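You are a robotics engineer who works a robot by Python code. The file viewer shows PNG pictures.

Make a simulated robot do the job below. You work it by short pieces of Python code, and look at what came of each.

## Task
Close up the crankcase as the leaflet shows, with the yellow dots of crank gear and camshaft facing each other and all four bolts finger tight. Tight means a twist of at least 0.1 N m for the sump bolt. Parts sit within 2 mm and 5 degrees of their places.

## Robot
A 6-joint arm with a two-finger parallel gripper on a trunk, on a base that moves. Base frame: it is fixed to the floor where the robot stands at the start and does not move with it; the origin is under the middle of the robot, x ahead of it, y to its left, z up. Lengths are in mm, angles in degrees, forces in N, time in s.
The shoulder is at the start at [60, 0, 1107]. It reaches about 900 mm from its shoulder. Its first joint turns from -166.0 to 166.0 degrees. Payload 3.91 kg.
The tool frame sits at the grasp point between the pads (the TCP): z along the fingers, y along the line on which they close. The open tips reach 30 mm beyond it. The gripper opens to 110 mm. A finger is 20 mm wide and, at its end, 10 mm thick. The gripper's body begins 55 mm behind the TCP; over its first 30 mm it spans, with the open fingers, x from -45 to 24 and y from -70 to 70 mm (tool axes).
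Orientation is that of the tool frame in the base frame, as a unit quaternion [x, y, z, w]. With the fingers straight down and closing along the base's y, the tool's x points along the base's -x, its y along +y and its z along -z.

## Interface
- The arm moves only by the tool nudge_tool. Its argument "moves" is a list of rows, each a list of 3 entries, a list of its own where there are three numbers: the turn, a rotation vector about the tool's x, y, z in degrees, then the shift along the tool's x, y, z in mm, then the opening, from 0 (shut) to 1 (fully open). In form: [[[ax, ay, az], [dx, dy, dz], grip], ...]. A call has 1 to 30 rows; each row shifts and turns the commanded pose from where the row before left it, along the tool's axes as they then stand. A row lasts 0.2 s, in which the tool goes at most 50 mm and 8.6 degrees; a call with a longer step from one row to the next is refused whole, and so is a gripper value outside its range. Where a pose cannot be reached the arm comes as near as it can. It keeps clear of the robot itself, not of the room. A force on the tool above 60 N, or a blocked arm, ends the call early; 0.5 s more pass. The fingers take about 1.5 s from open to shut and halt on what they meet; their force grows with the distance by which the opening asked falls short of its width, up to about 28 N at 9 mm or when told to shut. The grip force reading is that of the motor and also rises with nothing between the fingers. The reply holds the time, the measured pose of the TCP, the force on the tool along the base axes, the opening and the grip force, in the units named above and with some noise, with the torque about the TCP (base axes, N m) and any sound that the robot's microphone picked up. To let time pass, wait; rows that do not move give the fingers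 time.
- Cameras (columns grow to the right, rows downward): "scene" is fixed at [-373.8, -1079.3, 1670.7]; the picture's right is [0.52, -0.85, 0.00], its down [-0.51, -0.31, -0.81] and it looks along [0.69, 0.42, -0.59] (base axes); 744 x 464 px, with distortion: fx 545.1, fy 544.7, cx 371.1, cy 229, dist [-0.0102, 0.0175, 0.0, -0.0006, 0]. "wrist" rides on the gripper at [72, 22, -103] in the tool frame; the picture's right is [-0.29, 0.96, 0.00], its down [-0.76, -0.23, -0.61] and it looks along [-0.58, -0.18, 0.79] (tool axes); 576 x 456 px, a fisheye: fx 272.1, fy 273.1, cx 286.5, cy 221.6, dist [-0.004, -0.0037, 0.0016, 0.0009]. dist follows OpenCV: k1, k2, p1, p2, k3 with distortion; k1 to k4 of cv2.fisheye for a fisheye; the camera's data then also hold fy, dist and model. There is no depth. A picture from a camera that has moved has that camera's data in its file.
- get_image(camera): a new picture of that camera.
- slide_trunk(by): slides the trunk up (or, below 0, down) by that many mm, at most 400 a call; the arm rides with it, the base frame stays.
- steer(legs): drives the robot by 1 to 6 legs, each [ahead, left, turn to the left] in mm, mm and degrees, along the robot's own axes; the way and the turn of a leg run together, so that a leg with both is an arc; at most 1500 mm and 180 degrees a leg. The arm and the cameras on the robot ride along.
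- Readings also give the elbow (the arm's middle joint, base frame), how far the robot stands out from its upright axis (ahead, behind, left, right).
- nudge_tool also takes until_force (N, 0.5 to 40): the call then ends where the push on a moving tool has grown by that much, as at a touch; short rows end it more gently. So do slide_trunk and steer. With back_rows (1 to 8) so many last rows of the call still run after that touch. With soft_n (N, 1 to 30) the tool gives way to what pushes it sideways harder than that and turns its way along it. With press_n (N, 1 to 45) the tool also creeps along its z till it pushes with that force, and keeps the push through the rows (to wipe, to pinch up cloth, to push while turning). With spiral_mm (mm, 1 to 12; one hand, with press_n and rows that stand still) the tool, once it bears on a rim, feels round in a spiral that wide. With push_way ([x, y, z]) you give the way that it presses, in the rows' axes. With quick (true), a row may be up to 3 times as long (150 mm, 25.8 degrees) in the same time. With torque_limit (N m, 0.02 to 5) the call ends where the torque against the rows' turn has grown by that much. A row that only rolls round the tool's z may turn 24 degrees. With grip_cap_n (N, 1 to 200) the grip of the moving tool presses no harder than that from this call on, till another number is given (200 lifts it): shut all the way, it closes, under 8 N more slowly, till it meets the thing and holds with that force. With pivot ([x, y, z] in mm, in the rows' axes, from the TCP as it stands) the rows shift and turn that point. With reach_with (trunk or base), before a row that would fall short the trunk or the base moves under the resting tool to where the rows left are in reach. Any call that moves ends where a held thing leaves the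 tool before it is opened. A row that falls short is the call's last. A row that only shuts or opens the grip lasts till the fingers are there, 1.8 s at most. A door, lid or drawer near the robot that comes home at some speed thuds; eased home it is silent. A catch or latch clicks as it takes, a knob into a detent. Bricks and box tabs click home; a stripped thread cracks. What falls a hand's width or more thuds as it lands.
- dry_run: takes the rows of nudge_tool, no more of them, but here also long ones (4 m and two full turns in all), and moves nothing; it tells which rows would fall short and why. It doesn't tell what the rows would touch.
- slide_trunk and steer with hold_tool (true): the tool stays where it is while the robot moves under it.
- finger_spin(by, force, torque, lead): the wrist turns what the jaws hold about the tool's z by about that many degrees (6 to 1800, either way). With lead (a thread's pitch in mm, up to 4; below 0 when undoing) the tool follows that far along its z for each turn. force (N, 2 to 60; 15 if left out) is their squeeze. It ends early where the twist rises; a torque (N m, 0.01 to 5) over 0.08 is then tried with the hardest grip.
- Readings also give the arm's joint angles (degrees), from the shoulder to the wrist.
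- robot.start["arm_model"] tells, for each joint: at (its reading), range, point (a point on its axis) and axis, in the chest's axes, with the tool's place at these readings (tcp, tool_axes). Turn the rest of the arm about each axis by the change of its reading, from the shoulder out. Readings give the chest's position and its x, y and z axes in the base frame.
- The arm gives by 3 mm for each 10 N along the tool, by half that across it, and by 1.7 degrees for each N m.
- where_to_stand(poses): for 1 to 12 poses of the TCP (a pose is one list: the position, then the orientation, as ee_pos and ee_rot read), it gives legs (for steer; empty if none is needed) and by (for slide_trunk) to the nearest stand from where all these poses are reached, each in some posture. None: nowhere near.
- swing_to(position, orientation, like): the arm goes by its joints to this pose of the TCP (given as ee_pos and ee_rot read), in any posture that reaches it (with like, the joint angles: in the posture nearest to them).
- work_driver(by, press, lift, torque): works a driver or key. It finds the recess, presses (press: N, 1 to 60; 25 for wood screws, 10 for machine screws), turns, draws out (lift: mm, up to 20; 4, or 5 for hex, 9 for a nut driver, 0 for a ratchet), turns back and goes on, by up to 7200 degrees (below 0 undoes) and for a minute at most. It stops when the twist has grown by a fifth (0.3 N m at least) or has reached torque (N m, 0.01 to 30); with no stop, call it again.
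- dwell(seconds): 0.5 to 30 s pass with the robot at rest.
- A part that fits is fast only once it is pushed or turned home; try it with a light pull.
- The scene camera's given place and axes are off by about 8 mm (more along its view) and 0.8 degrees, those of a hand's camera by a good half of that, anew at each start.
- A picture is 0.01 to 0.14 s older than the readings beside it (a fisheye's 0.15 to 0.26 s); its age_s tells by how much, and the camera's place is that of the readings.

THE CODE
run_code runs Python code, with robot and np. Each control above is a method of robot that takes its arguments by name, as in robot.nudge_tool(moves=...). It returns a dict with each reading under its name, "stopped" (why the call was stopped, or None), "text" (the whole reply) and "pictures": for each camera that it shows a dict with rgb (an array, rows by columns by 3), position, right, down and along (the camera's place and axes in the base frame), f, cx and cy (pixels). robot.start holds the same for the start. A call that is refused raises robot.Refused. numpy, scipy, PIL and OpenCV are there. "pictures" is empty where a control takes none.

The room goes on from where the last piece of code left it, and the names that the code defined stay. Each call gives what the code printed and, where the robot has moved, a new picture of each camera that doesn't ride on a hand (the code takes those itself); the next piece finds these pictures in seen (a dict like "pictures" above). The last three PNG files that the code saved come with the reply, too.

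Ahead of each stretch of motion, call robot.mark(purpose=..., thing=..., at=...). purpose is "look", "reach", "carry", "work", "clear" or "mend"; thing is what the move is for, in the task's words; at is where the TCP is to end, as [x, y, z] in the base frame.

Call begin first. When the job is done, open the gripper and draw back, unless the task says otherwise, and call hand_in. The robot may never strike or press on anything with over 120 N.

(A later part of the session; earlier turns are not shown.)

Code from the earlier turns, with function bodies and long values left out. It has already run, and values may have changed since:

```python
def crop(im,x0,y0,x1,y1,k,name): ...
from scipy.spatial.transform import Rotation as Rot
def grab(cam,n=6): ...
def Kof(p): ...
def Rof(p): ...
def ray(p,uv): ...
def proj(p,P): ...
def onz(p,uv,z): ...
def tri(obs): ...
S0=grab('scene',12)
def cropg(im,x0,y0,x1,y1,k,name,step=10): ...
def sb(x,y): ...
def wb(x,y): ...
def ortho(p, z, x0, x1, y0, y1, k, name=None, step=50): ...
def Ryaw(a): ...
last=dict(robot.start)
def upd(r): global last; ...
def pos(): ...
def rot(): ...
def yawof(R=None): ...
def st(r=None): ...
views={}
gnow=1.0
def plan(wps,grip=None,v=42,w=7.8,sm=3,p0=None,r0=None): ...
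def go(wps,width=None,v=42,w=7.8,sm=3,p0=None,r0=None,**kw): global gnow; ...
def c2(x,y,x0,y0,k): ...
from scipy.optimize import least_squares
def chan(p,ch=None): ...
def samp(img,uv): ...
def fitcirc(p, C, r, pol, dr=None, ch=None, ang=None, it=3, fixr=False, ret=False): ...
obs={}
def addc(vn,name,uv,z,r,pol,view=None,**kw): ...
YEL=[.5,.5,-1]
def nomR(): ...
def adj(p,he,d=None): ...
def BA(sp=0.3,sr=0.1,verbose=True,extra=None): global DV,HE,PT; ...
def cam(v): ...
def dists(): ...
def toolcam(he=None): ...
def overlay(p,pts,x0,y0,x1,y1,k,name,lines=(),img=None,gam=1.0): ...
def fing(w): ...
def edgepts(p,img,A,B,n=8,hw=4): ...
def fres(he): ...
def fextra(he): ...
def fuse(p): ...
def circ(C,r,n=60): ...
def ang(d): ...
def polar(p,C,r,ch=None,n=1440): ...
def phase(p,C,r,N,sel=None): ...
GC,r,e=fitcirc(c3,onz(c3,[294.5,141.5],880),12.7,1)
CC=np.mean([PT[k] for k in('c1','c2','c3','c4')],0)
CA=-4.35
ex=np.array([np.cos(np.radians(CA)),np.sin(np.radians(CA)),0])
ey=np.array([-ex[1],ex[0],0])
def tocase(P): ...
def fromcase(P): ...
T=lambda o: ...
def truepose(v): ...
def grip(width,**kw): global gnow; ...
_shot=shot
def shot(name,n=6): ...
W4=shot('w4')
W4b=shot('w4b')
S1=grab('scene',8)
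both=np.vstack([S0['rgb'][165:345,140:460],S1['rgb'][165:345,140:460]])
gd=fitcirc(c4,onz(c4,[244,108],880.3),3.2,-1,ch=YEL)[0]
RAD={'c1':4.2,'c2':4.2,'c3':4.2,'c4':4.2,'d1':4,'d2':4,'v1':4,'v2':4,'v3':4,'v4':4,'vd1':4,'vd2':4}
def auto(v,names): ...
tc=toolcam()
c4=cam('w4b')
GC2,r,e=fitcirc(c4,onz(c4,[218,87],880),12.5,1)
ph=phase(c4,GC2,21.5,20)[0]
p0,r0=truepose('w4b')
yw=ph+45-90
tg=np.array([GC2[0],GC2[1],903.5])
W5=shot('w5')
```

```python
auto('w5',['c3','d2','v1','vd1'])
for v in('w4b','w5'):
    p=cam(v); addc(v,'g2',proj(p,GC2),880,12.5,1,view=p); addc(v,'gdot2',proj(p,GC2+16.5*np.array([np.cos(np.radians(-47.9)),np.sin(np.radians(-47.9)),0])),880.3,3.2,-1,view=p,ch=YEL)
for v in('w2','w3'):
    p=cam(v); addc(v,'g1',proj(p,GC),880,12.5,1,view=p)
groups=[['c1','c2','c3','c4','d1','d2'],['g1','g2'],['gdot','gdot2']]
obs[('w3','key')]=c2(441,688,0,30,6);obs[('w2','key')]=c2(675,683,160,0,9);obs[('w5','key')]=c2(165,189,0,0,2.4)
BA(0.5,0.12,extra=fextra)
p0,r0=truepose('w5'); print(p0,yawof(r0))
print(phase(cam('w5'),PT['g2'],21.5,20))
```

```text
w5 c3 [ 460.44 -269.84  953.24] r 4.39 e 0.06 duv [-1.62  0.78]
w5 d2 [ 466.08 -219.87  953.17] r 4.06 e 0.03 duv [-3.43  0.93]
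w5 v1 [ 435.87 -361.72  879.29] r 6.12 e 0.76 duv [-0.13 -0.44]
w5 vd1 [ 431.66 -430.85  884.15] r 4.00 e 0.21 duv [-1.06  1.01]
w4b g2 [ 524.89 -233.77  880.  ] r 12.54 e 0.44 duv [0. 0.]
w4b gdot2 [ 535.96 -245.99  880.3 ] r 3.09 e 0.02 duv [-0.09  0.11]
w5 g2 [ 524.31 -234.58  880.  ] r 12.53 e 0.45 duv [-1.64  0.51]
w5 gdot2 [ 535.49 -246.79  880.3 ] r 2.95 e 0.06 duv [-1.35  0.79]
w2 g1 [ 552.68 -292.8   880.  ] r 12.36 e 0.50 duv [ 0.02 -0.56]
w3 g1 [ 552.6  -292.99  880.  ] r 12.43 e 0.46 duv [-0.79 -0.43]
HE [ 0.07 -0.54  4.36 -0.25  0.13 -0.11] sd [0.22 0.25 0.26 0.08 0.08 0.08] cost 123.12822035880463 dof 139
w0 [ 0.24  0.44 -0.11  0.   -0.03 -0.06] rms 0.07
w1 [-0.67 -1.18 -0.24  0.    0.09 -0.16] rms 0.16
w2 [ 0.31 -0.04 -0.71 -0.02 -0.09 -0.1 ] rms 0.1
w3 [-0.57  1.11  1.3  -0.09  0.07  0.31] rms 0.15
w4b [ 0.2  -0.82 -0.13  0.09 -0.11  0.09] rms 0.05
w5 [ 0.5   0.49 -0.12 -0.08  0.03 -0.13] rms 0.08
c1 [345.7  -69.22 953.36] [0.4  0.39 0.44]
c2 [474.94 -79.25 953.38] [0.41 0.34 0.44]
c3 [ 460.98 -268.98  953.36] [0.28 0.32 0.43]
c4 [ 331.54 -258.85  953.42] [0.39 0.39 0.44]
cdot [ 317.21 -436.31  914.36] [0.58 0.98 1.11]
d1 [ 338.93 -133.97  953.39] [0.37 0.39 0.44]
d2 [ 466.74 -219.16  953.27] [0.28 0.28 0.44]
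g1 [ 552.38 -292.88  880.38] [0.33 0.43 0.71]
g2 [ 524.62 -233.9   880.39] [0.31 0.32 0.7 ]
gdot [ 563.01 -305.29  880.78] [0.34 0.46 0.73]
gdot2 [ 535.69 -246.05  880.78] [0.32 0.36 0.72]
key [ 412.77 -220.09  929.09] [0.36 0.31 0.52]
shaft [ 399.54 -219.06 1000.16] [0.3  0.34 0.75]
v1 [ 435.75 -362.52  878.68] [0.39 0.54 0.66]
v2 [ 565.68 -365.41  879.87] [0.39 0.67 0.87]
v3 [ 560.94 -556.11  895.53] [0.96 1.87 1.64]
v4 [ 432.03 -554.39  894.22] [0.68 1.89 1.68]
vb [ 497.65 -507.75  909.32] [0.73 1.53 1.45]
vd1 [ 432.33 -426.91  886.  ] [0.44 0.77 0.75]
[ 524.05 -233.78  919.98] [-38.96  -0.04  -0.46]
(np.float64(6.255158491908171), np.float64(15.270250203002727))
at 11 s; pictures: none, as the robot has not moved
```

```python
del obs[('w5','v1')]
tg=np.array([PT['g2'][0],PT['g2'][1],904.0]); yw=6.25-45
robot.mark(purpose='reach',thing='crank gear',at=tg.tolist())
go([(tg,yw)],57,v=10,sm=2,p0=p0,r0=r0,until_force=8); print(tg)
W6=shot('w6'); p=cam('w6'); g,r,e=fitcirc(p,PT['g2'],12.5,1); print(g,r,e)
if abs(r-12.5)<0.4 and not last['stopped']:
    grip(0)
    W7=shot('w7')
cropg(views[list(views)[-1]]['rgb'],0,0,576,456,2.4,'a.png',20)
```

```text
t 11.9 pos [524.5, -232.8, 902.5] ypr [-38.43   0.03   0.25] F [0.2, -0.3, -0.6] T [-0.02, -0.04, 0.0] w 56.7 ff 0.1 stop None
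    ["joints allow a turn about the tool's z of: [120.0, -220.0]"]
[ 524.62 -233.9   904.  ]
[ 524.22 -233.04  880.39] 12.428680221750904 0.448747546478343
t 13.0 pos [524.6, -232.8, 902.9] ypr [-38.28   0.18   0.18] F [-0.3, -0.8, -0.2] T [-0.01, -0.02, -0.03] w 46.9 ff 27.8 stop None
    ['mean force: [0.0, -0.17, 0.14]', "joints allow a turn about the tool's z of: [120.0, -220.0]"]
at 13 s; pictures: scene, a.png
```

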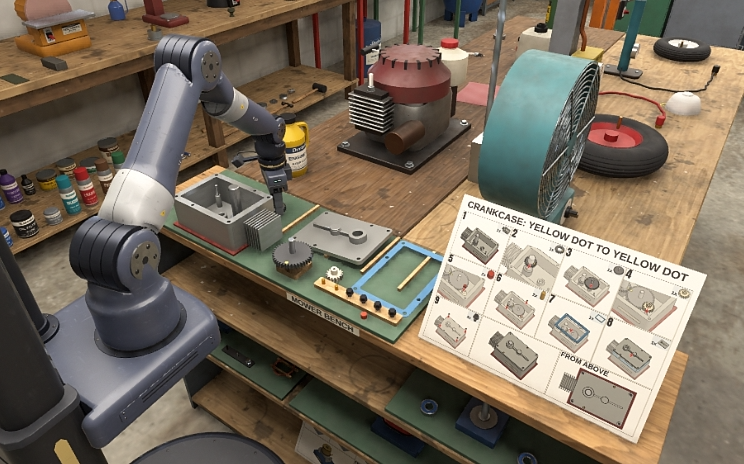

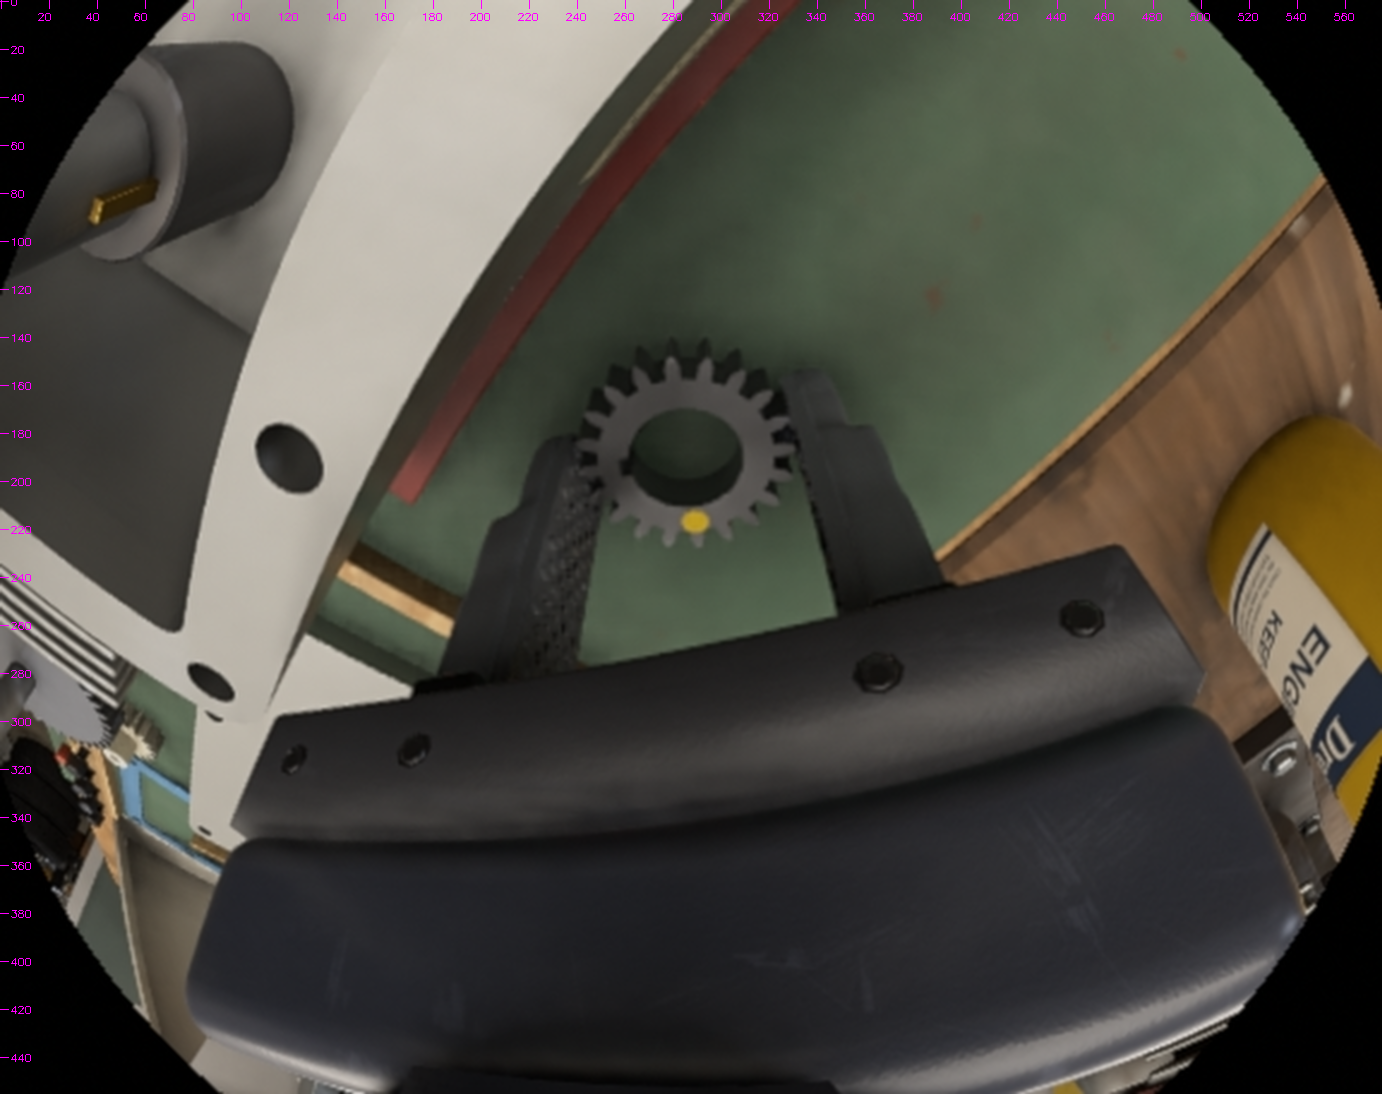

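```python
auto('w6',['c3','d2']); p=cam('w6')
addc('w6','g2',proj(p,PT['g2']),880.4,12.5,1,view=p); addc('w6','gdot2',proj(p,PT['gdot2']),880.8,3.1,-1,view=p,ch=YEL)
obs[('w6','key')]=c2(95,212,0,0,2.4)
BA(0.5,0.12,verbose=False,extra=fextra); print(DV['w6'],truepose('w6')[0],yawof(truepose('w6')[1]))
def recase():
    global CC,CA,ex,ey
    M=np.array([[-65,95],[65,95],[65,-95],[-65,-95],[-67,30],[67,-45],[0,-50]],float); Q=np.array([PT[k][:2] for k in('c1','c2','c3','c4','d1','d2','shaft')])
    m=M-M.mean(0);q=Q-Q.mean(0); a=np.arctan2((m[:,0]*q[:,1]-m[:,1]*q[:,0]).sum(),(m*q).sum()); CA=np.degrees(a)
    ex=np.array([np.cos(a),np.sin(a),0]); ey=np.array([-ex[1],ex[0],0])
    CC=np.r_[Q.mean(0)-M.mean(0)@np.array([ex[:2],ey[:2]]),PT['c3'][2]]; print('case',CC,CA)
recase(); print(tocase(PT['key']),tocase(PT['shaft']))
def tview(v):
    p=toolcam(); p['rgb']=views[v]['rgb']; return p
p0,r0=truepose('w6'); gt=r0.inv().apply(PT['g2']-p0); print('gear in tool',gt)
for v in('w6','w7'):
    p=tview(v); g,r,e=fitcirc(p,gt,12.5,1); print(g,r,phase(p,g,21.5,20))
GT=g
robot.mark(purpose='carry',thing='crank gear',at=[399.5,-219,950])
yw=yawof(r0)[0]+(CA+90+47.75)
tg=PT['shaft']+[0,0,44]-Ryaw(yw).apply([GT[0],GT[1],0]); print(tg,yw)
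go([(p0+[0,0,110],None),(p0+[-15,0,160],-15),(tg+[0,0,15],yw-5),(tg,yw)],p0=p0,r0=r0)
W8=shot('w8')
cropg(W8['rgb'],0,0,576,456,2.4,'a.png',20)
```

```text
w6 c3 [ 461.13 -266.71  953.36] r 4.26 e 0.07 duv [ 0.49 -2.86]
w6 d2 [ 466.61 -218.22  953.27] r 3.97 e 0.03 duv [ 0.38 -3.12]
w6 g2 [ 524.22 -233.03  880.4 ] r 12.43 e 0.45 duv [ 0.32 -1.54]
w6 gdot2 [ 535.25 -245.07  880.8 ] r 2.93 e 0.06 duv [ 0.37 -1.53]
HE [ 0.18 -0.58  4.36 -0.26  0.09 -0.07] sd [0.22 0.24 0.26 0.08 0.08 0.08] cost 157.64086295072232 dof 147
[ 0.21 -0.21  0.71  0.02  0.05 -0.22] [ 524.41 -233.58  903.23] [-38.64   0.14   0.27]
case [ 403.14 -169.14  952.92] -4.367468620826426
[ 13.44 -50.1  -23.91] [  0.04 -50.11  46.83]
gear in tool [-0.67 -0.05 23.54]
[-0.71 -0.01 23.54] 12.593465653482077 (np.float64(-8.613391827777289), np.float64(13.441867718446927))
[-1.14 -0.51 23.54] 12.653167090202192 (np.float64(-8.652874226904425), np.float64(12.262166241719873))
[ 398.95 -220.28 1043.75] 94.74416420370993
t 17.9 pos [398.4, -221.6, 1042.4] ypr [94.78 -0.08 -0.08] F [0.1, -0.1, -1.0] T [-0.03, 0.02, 0.03] w 46.9 ff 28.0 stop None
    ["joints allow a turn about the tool's z of: [250.0, -90.0]"]
at 18 s; pictures: scene, a.png
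```

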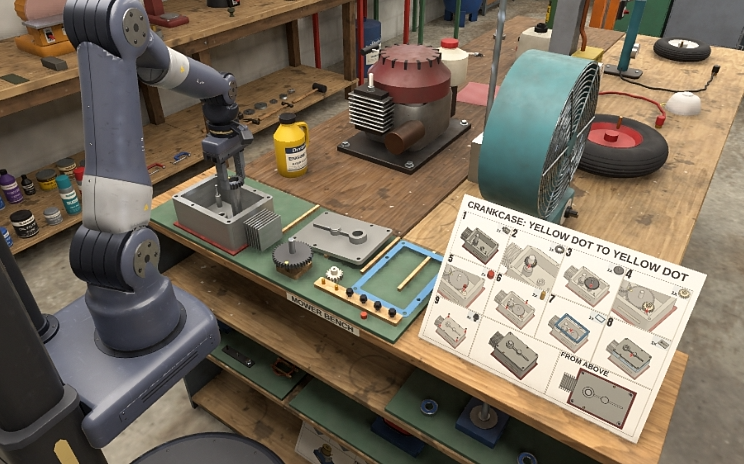

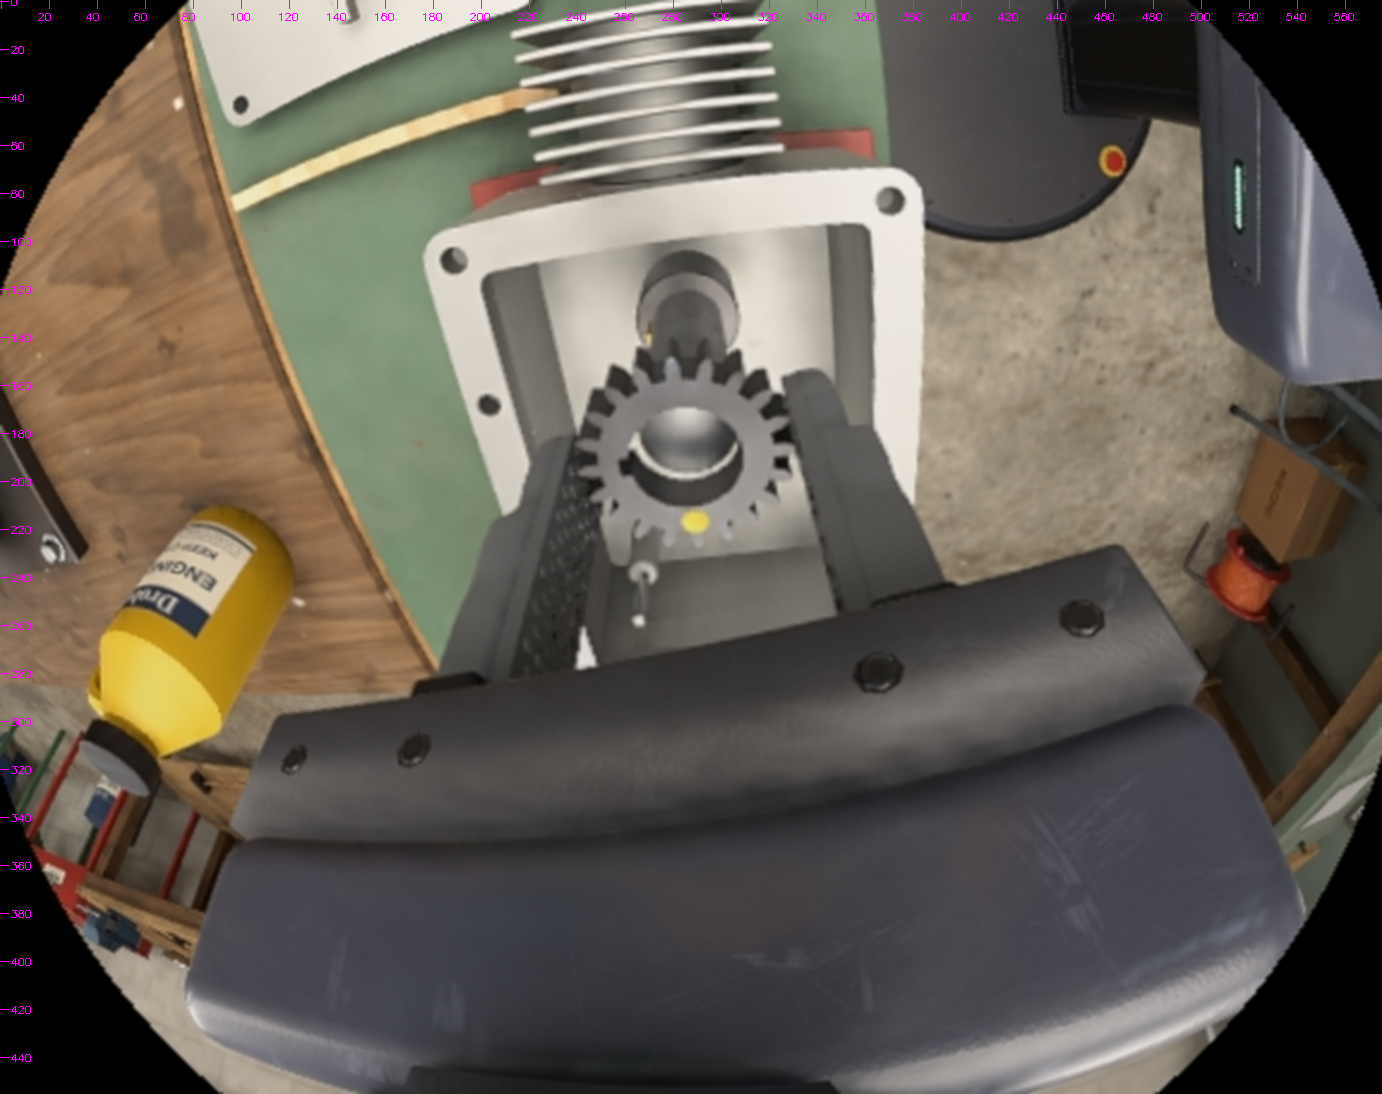

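```python
auto('w8',['c3','c4','d2','v2'])
BA(0.5,0.15,extra=fextra); recase()
def resid(v):
    p=cam(v); print(v,{n:np.round(proj(p,PT[n])-q,2).tolist() for (vv,n),q in obs.items() if vv==v and n in PT})
for v in DV: resid(v)
p=tview('w8'); g,r,e=fitcirc(p,GT,12.5,1,ang=np.arange(110,250,5),dr=2); print(g,r,phase(p,GT,21.5,20,lambda a:(a<80)|(a>310)))
for v in('w6','w7','w8'): print(fitcirc(tview(v),GT+[-16.3,-2.5,-0.4],3,-1,ch=YEL))
p0,r0=truepose('w8'); gw=p0+r0.apply(GT); print(p0,yawof(r0),'gear in case',tocase(gw))
p=cam('w8'); SH=fromcase([0,-50,47])
L=[circ([SH[0],SH[1],z],r) for z,r in((SH[2],11),(SH[2]-1,12),(915,12),(915,18.5))]+[circ(gw,12.5),circ(gw-[0,0,10],12.5)]
overlay(p,[],230,95,345,235,9,'a.png',L,gam=0.8)
overlay(p,[],230,95,345,275,7,'b.png',[],gam=0.8)
print('pin'); T([(cam('w1'),c2(986,519,180,30,6)),(p,c2(639,621,0,0,2.4))]);T([(cam('w1'),c2(966,490,180,30,6)),(p,c2(643,573,0,0,2.4))])
```

```text
w8 c3 [ 460.42 -265.68  952.92] r 4.33 e 0.10 duv [1.86 4.12]
w8 c4 [ 331.02 -256.    953.  ] r 4.33 e 0.07 duv [0.78 4.02]
w8 d2 [ 466.29 -215.95  952.85] r 3.85 e 0.12 duv [1.7  3.55]
w8 v2 [ 565.37 -361.83  879.24] r 4.25 e 0.15 duv [1.16 3.14]
HE [ 0.1  -0.55  4.   -0.23  0.09 -0.02] sd [0.22 0.23 0.25 0.08 0.08 0.08] cost 174.38390124201229 dof 155
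w0 [ 0.39  0.52 -0.09  0.03 -0.09 -0.03] rms 0.06
w1 [-0.62 -0.89 -0.39  0.02  0.09 -0.12] rms 0.12
w2 [ 0.14  0.24 -1.01 -0.06 -0.1  -0.06] rms 0.1
w3 [-0.97  1.4   1.18 -0.12  0.09  0.38] rms 0.16
w4b [ 0.12 -0.48 -0.17 -0.09 -0.    0.08] rms 0.02
w5 [ 0.39  0.85 -0.2   0.07 -0.09 -0.04] rms 0.14
w6 [ 0.22  0.04  0.78  0.02  0.06 -0.28] rms 0.37
w8 [ 0.32 -1.69 -0.1  -0.22 -0.01 -0.13] rms 0.05
c1 [345.59 -68.58 953.42] [0.37 0.37 0.4 ]
c2 [474.83 -78.78 953.44] [0.37 0.32 0.4 ]
c3 [ 460.57 -268.32  953.39] [0.23 0.26 0.38]
c4 [ 331.25 -258.17  953.47] [0.32 0.33 0.39]
cdot [ 316.71 -435.66  914.24] [0.54 0.94 1.09]
d1 [ 338.74 -133.32  953.44] [0.33 0.36 0.4 ]
d2 [ 466.42 -218.64  953.35] [0.23 0.23 0.39]
g1 [ 552.01 -292.44  880.35] [0.3  0.38 0.63]
g2 [ 524.55 -233.32  880.35] [0.28 0.28 0.62]
gdot [ 562.64 -304.86  880.74] [0.32 0.41 0.64]
gdot2 [ 535.61 -245.51  880.74] [0.29 0.31 0.63]
key [ 412.66 -219.48  929.46] [0.31 0.27 0.47]
shaft [ 399.27 -218.49 1000.16] [0.26 0.3  0.73]
v1 [ 435.49 -361.74  879.4 ] [0.36 0.5  0.65]
v2 [ 565.28 -365.02  879.84] [0.36 0.5  0.65]
v3 [ 560.34 -555.79  895.12] [0.95 1.83 1.6 ]
v4 [ 431.45 -554.15  893.57] [0.66 1.86 1.66]
vb [ 497.1  -507.41  908.88] [0.71 1.49 1.42]
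vd1 [ 431.97 -426.8   885.05] [0.41 0.76 0.75]
case [ 403.09 -168.5   953.39] -4.398623120410987
w0 {'c1': [0.03, 0.05], 'c2': [0.12, -0.04], 'c3': [-0.06, 0.04], 'c4': [-0.11, -0.01], 'd1': [0.16, -0.02], 'd2': [-0.0, 0.07], 'v2': [0.02, -0.09], 'vd1': [-0.11, 0.03], 'v4': [0.01, 0.02], 'v3': [-0.01, -0.04], 'vb': [0.0, 0.02]}
w1 {'c1': [-0.01, -0.05], 'c2': [-0.09, 0.0], 'c3': [0.01, 0.07], 'c4': [0.11, -0.19], 'd1': [-0.09, -0.01], 'd2': [-0.18, 0.08], 'v2': [0.23, 0.04], 'shaft': [-0.16, 0.08], 'v1': [0.09, -0.43], 'vd1': [0.02, 0.08], 'v4': [-0.0, -0.01], 'v3': [0.01, 0.03], 'vb': [-0.0, -0.01], 'gdot': [-0.04, 0.11], 'cdot': [0.07, -0.11]}
w2 {'c3': [-0.12, 0.05], 'c4': [0.1, -0.16], 'd2': [-0.12, 0.04], 'v2': [-0.06, -0.08], 'v1': [0.05, 0.09], 'shaft': [0.02, -0.08], 'gdot': [0.04, -0.2], 'cdot': [0.02, 0.1], 'g1': [-0.01, 0.04], 'key': [0.11, 0.13]}
w3 {'c3': [-0.08, -0.32], 'c4': [0.38, 0.13], 'd2': [-0.09, -0.12], 'v2': [0.06, 0.1], 'gdot': [0.01, 0.07], 'g1': [-0.01, -0.02], 'key': [-0.12, 0.12]}
w4b {'c3': [0.01, -0.02], 'v1': [0.01, 0.04], 'g2': [-0.01, 0.01], 'gdot2': [0.0, -0.0]}
w5 {'c3': [-0.15, -0.21], 'd2': [0.18, -0.05], 'vd1': [-0.0, -0.06], 'g2': [0.13, 0.04], 'gdot2': [0.04, 0.06], 'key': [-0.24, 0.21]}
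w6 {'c3': [0.08, 0.36], 'd2': [-0.13, 0.07], 'g2': [-0.09, -0.05], 'gdot2': [-0.04, -0.06], 'key': [1.03, -0.34]}
w8 {'c3': [-0.08, -0.1], 'c4': [-0.0, -0.01], 'd2': [0.02, 0.0], 'v2': [0.01, -0.01]}
[-1.   -0.52 23.54] 12.704170701291726 (np.float64(-8.895720485173879), np.float64(23.84818926547139))
(array([-16.98,  -2.69,  23.14]), np.float64(2.980772258939353), np.float64(0.05798264434194626))
(array([-17.54,  -3.23,  23.14]), np.float64(3.004518493237691), np.float64(0.04339362297023898))
(array([-17.49,  -3.25,  23.14]), np.float64(3.030765654865492), np.float64(0.026616337861892735))
[ 398.42 -223.12 1042.74] [94.61 -0.07 -0.35] gear in case [ -0.11 -53.76  65.8 ]
pin
[37.13 66.77 -9.04] [ 445.23 -104.77  944.35] [array([0. , 0.2]), array([ 0.2, -0.1])]
[ 37.61  67.31 -40.92] [ 445.75 -104.27  912.47] [array([-0. , -0.1]), array([-0.1,  0. ])]
at 18 s; pictures: a.png, b.png
```

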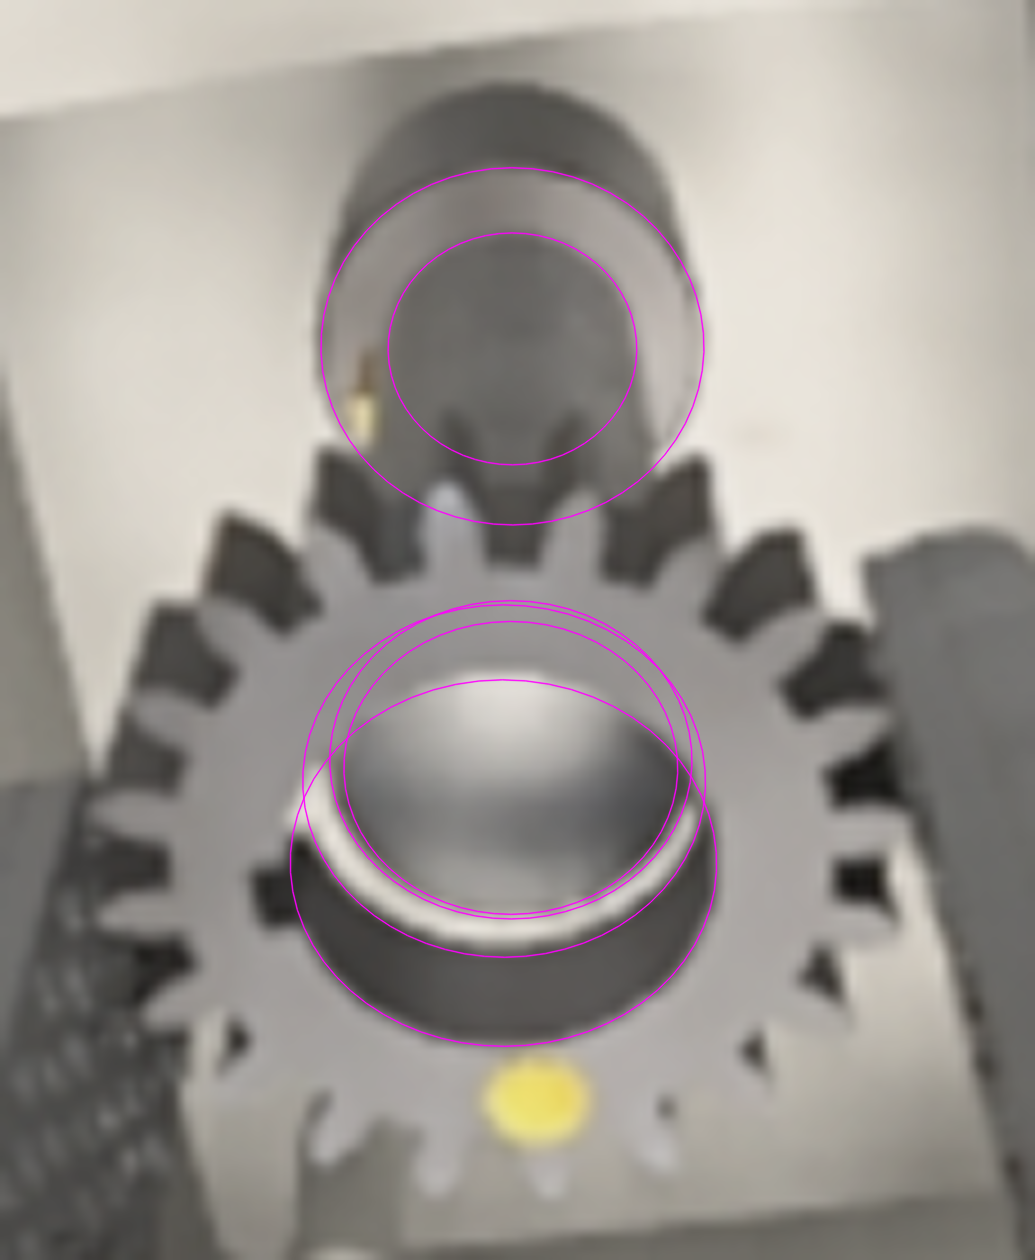

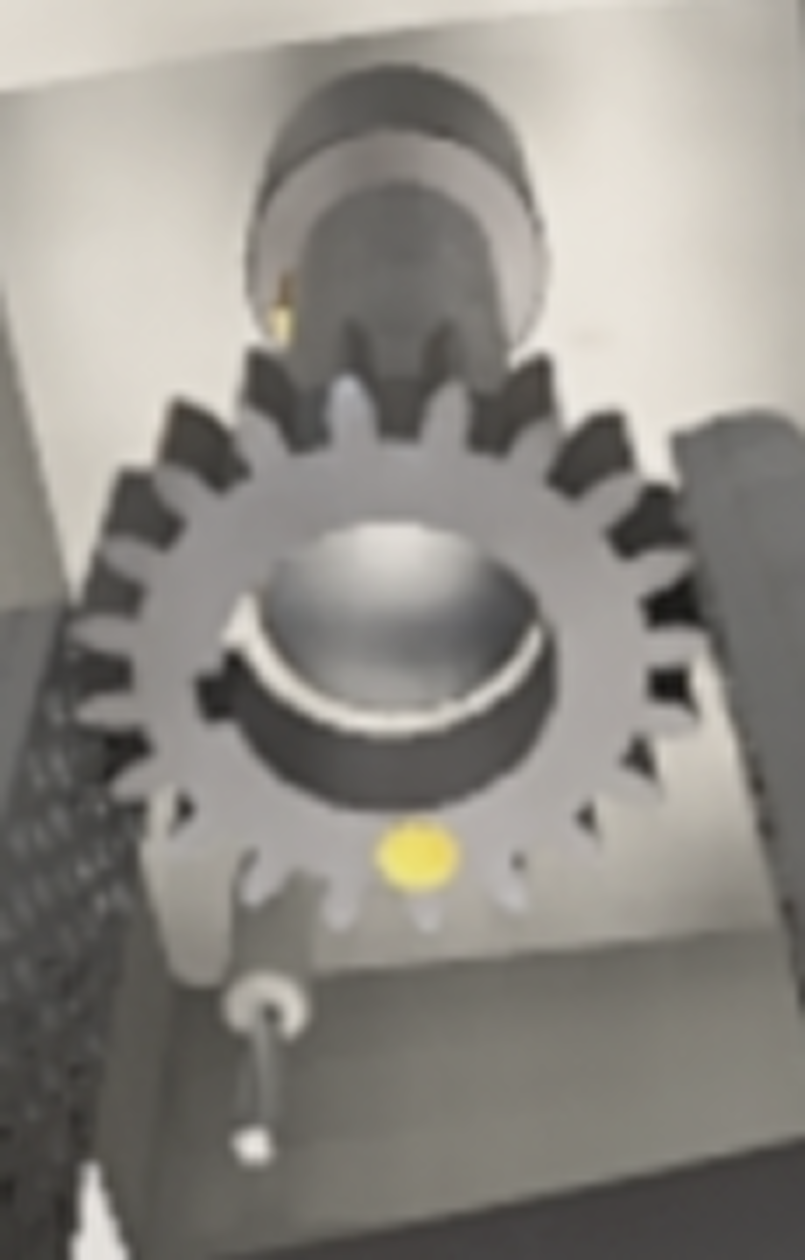

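```python
del obs[('w6','key')]
p6,r6=truepose('w6'); GT=r6.inv().apply(PT['g2']-p6)+[-0.51,-0.56,0]; print(GT)
def auto(v,names,quiet=False):
    for it in range(2):
        p=cam(v)
        for n in names:
            C,rr,e=fitcirc(p,PT[n],RAD.get(n,4),1,dr=3.5 if it==0 else 2); obs[(v,n)]=proj(p,C)
            if it and not quiet: print(v,n,C-PT[n],'r %.2f e %.2f'%(rr,e))
        locate(v)
def locate(v,sp=0.8,sr=0.15):
    ns=[n for (vv,n) in obs if vv==v and n in PT]; X=np.array([PT[n] for n in ns]); U=np.array([obs[(v,n)] for n in ns])
    def f(d):
        e=((proj(adj(views[v],HE,d),X)-U)/0.15).ravel()
        return np.r_[d[:3]/sp,d[3:]/sr,e/(1+(e/2.5)**2)**0.25]
    DV[v]=least_squares(f,np.zeros(6)).x
# dot at tool angle 189.1 -> world angle = yaw+180-189.1
yw=CA+90+9.1
p0,r0=truepose('w8')
tg=SH+[0,0,14]-Ryaw(yw).apply(GT); print(tg,yw)
go([(tg,yw)],v=6,sm=2,p0=p0,r0=r0)
W9=shot('w9'); auto('w9',['c3','c4','d2','v2']); print(DV['w9'])
p0,r0=truepose('w9'); gw=p0+r0.apply(GT); print(p0,yawof(r0),'gear in case',tocase(gw))
p=cam('w9')
L=[circ([SH[0],SH[1],z],r) for z,r in((SH[2]-1,12),(915,12),(915,18.5))]+[circ(gw,12.5),circ(gw-[0,0,11],12.5)]
overlay(p,[],230,95,345,235,7,'a.png',L,gam=0.8);
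```

```text
[-0.71 -0.53 22.95]
[ 398.79 -219.1  1037.34] 94.701376879589
t 18.7 pos [399.4, -217.6, 1039.4] ypr [94.78 -0.14  0.49] F [-0.1, -0.4, -1.0] T [-0.01, 0.0, 0.0] w 46.9 ff 28.0 stop None
    ["joints allow a turn about the tool's z of: [250.0, -90.0]"]
w9 c3 [0.01 0.13 0.  ] r 4.34 e 0.07
w9 c4 [-0.05 -0.07  0.  ] r 4.34 e 0.10
w9 d2 [ 0.12 -0.02  0.  ] r 3.85 e 0.08
w9 v2 [-0.09  0.07  0.  ] r 4.17 e 0.11
[-0.47 -1.91 -1.05 -0.23 -0.06 -0.26]
[ 398.34 -218.59 1037.92] [94.56 -0.2   0.25] gear in case [ -0.41 -49.42  61.59]
at 19 s; pictures: scene, a.png
```

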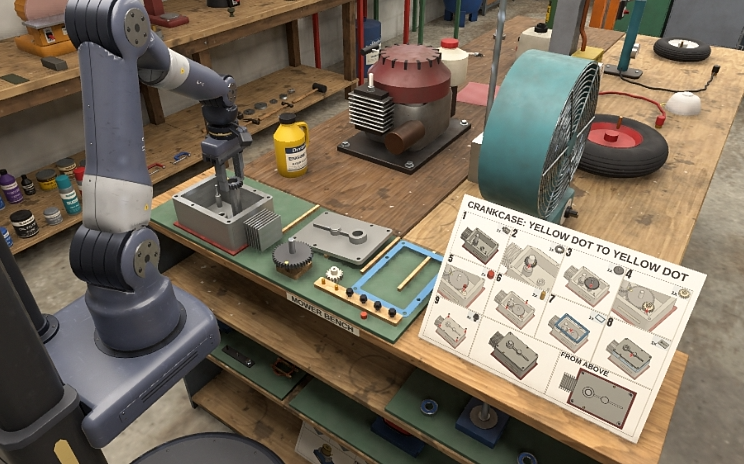

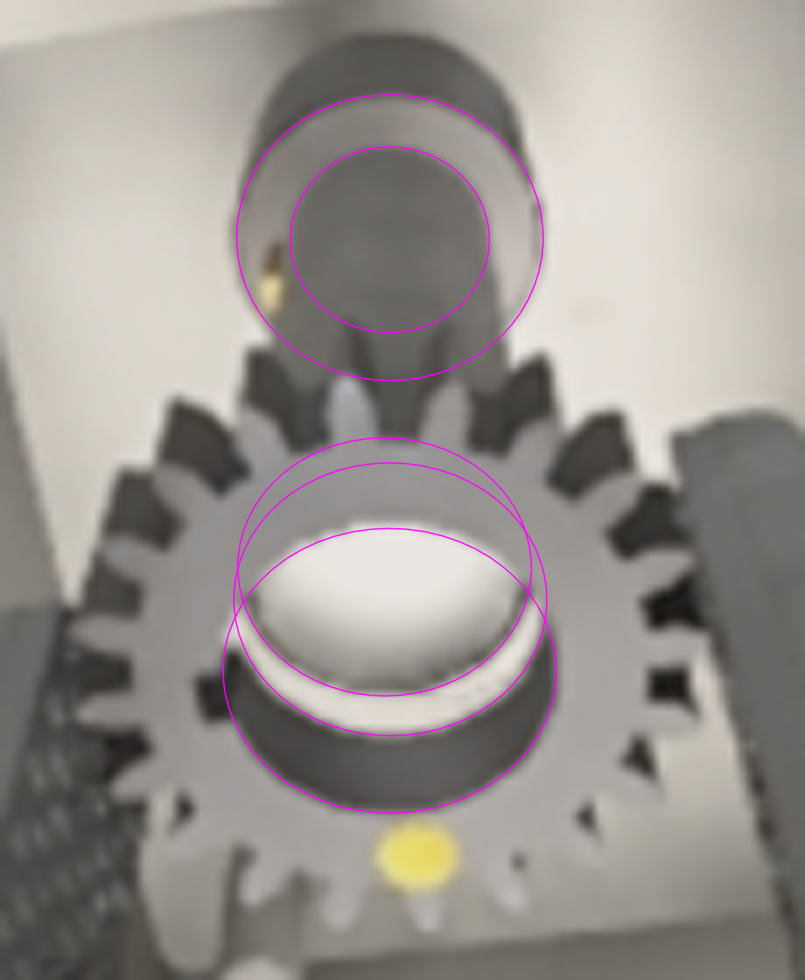

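```python
tg=SH-Ryaw(yw).apply(GT)
r=go([(tg+[0,0,12.5],yw),(tg+[0,0,-56],yw)],v=5,sm=2,p0=p0,r0=r0,until_force=10)
W=shot('w10'); auto('w10',['c3','c4','d2']); print(DV['w10'])
p0,r0=truepose('w10'); gw=p0+r0.apply(GT); print(p0,yawof(r0),'gear in case',tocase(gw))
cropg(W['rgb'],0,0,576,456,2.4,'a.png',20)
```

```text
t 22.2 pos [399.5, -217.8, 968.7] ypr [95.19  0.33  0.15] F [-0.9, -1.1, -1.7] T [-0.04, 0.03, 0.01] w 46.9 ff 28.1 stop None
    ["joints allow a turn about the tool's z of: [250.0, -90.0]"]
w10 c3 [-0.02  0.09  0.  ] r 4.38 e 0.28
w10 c4 [-0.01 -0.02  0.  ] r 4.39 e 0.05
w10 d2 [ 0.02 -0.06  0.  ] r 3.95 e 0.07
[ 0.66 -1.45  1.34 -0.02 -0.03 -0.17]
[ 399.36 -218.51  969.51] [95.01  0.31  0.11] gear in case [  0.39 -49.33  -6.82]
at 22 s; pictures: scene, a.png
```

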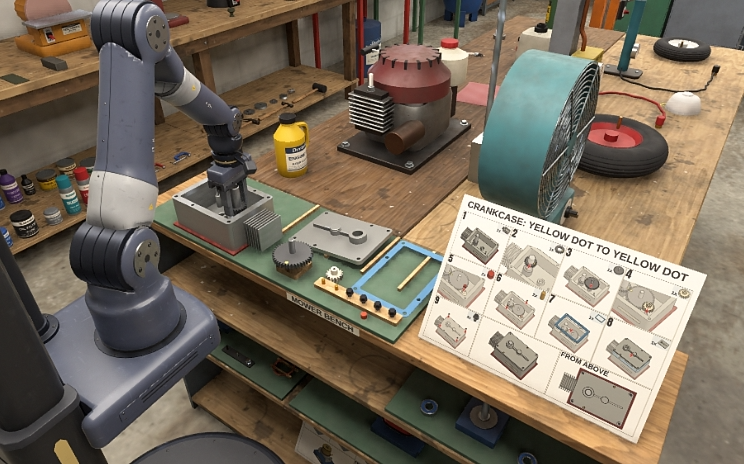

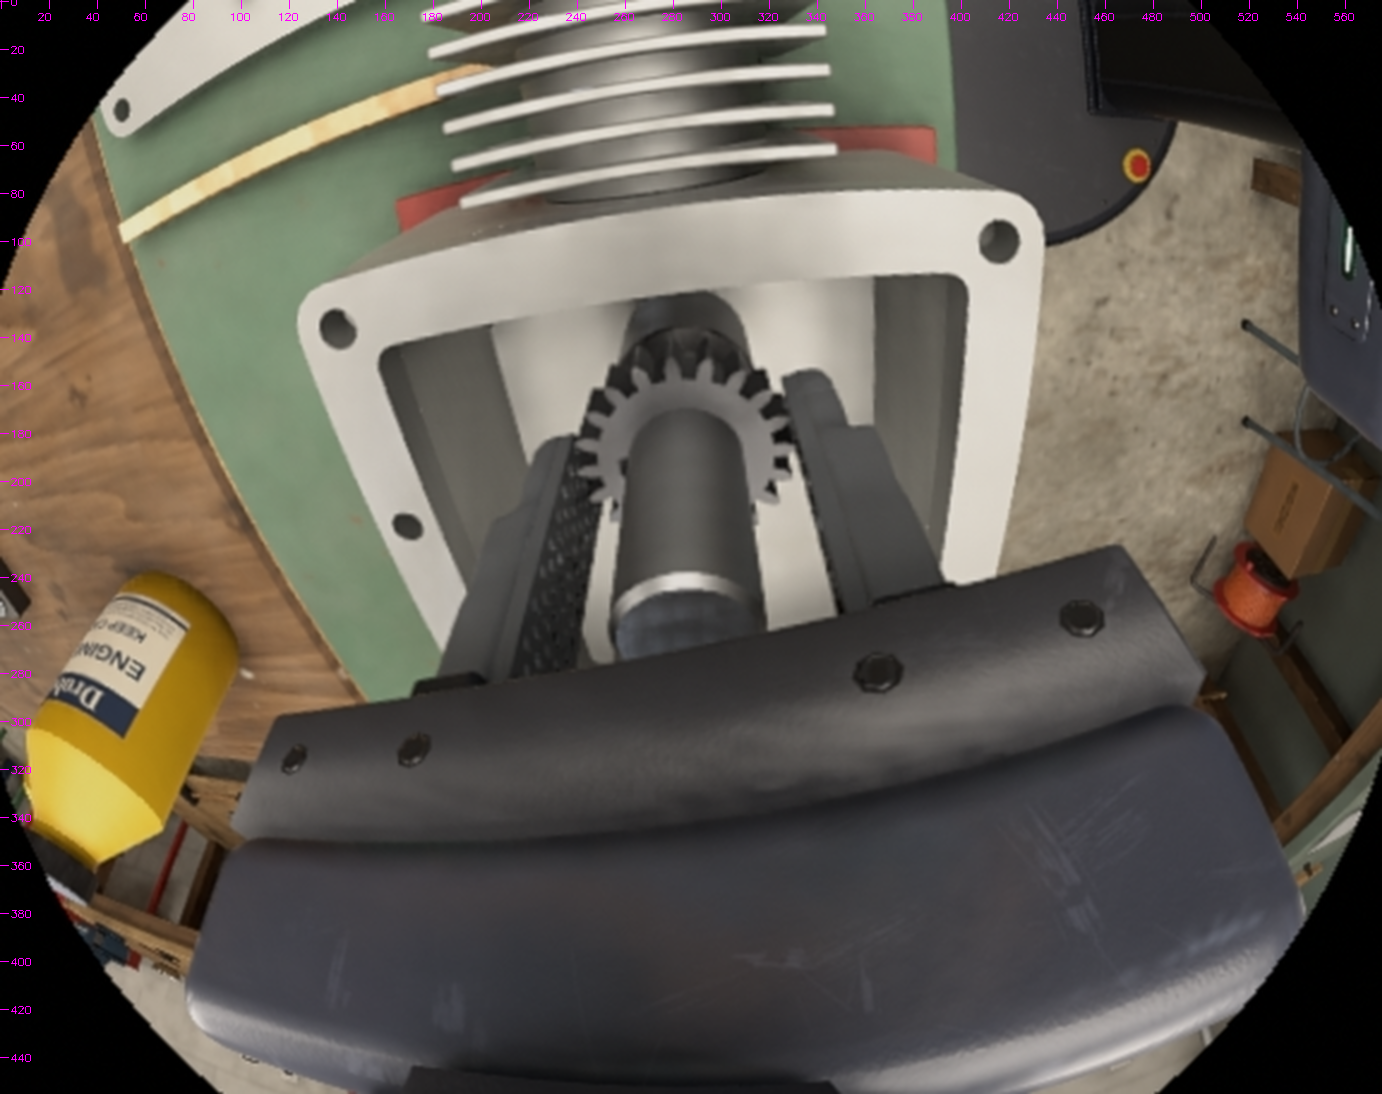

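```python
r=go([(p0+[-0.15,-0.3,-3],yw+0.1),(p0+[-0.15,-0.3,-24],yw+0.1)],v=2.5,sm=1,p0=p0,r0=r0,until_force=6)
W=shot('w11'); auto('w11',['c3','c4','d2']); print(DV['w11'])
p0,r0=truepose('w11'); gw=p0+r0.apply(GT); print(p0,yawof(r0),'gear in case',tocase(gw))
cropg(W['rgb'],130,80,450,320,4,'a.png',20)
```

```text
t 24.7 pos [399.5, -216.7, 949.8] ypr [94.78 -0.24  0.09] F [-1.1, 2.5, -0.5] T [0.09, 0.06, -0.02] w 46.9 ff 28.0 stop stopped in row 10: the force on the tool changed by as much as was asked; the commanded pose now lies on the row's line, as far along as the tool got
    ["joints allow a turn about the tool's z of: [250.0, -90.0]", "stopped in row 10: the force on the tool changed by as much as was asked; the commanded pose now lies on the row's line, as far along as the tool got"]
w11 c3 [-0.03  0.09  0.  ] r 4.40 e 0.05
w11 c4 [-0.01 -0.02  0.  ] r 4.41 e 0.03
w11 d2 [ 0.06 -0.06  0.  ] r 3.91 e 0.09
[-0.09 -2.11 -0.06  0.01  0.02 -0.21]
[ 399.16 -218.9   949.51] [94.55 -0.2   0.04] gear in case [  0.44 -49.75 -26.83]
at 25 s; pictures: scene, a.png
```

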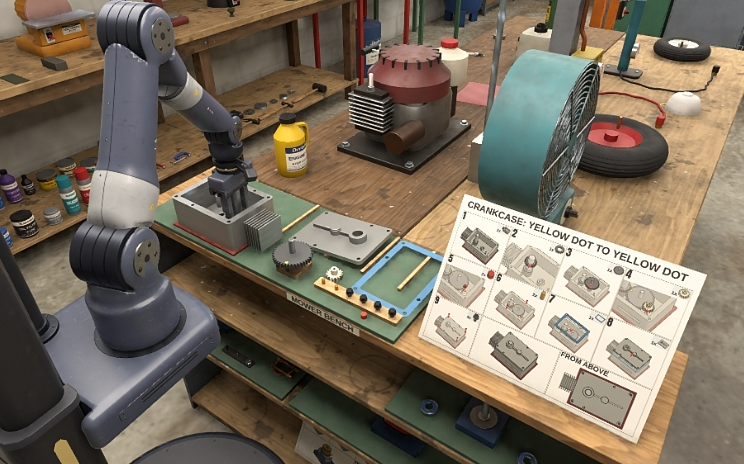

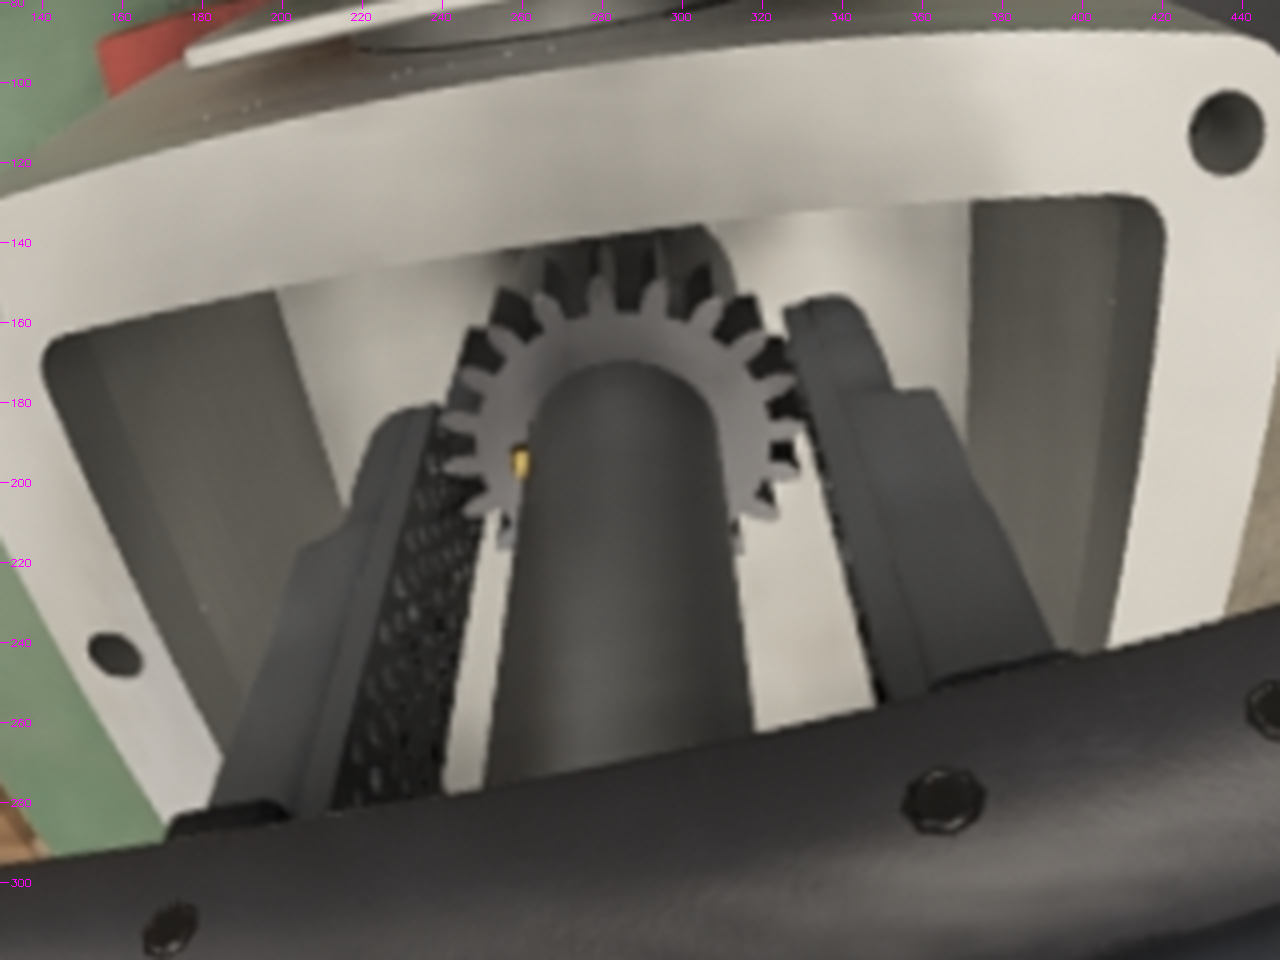

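```python
CT,e=tri([(cam('w1'),c2(651,322,40,85,7)),(cam('w2'),c2(302,537,0,0,2.4)),(cam('w0'),c2(168,687,0,60,6))]); print(CT,e,ang(PT['cdot']-CT))
robot.mark(purpose='clear',thing='crank gear',at=(p0+[0,0,100]).tolist())
grip(58)
W=shot('w12')
robot.mark(purpose='reach',thing='camshaft',at=[CT[0],CT[1],952])
tg=np.array([CT[0],CT[1],CT[2]+55])
rows=plan([(p0+[0,0,125],None),(p0+[-12,-50,125],70),(tg+[0,0,25],8),(tg,2)],58/110,p0=p0,r0=r0)
for rw in rows[6:]: rw[2]=36/110
gnow=36/110
r=upd(robot.nudge_tool(moves=rows)); st()
W=shot('w13')
cropg(W['rgb'],0,0,576,456,2.4,'a.png',20)
```

```text
[ 351.67 -425.6   950.48] [array([ 0.1, -0.3]), array([0.3, 0.2]), array([-0.1,  0. ])] -163.95125531854353
t 25.2 pos [399.3, -218.3, 950.5] ypr [94.78 -0.24  0.09] F [-0.4, 0.0, -0.9] T [0.03, -0.01, 0.02] w 57.9 ff 0.0 stop None
    ['mean force: [-0.04, 0.74, 0.03]', "joints allow a turn about the tool's z of: [250.0, -90.0]"]
t 29.1 pos [352.8, -424.7, 1008.0] ypr [ 2.29  0.23 -0.  ] F [0.0, -0.5, -0.1] T [0.01, 0.02, 0.03] w 36.0 ff 0.1 stop None
    ["joints allow a turn about the tool's z of: [190.0, -150.0]"]
at 29 s; pictures: scene, a.png
```

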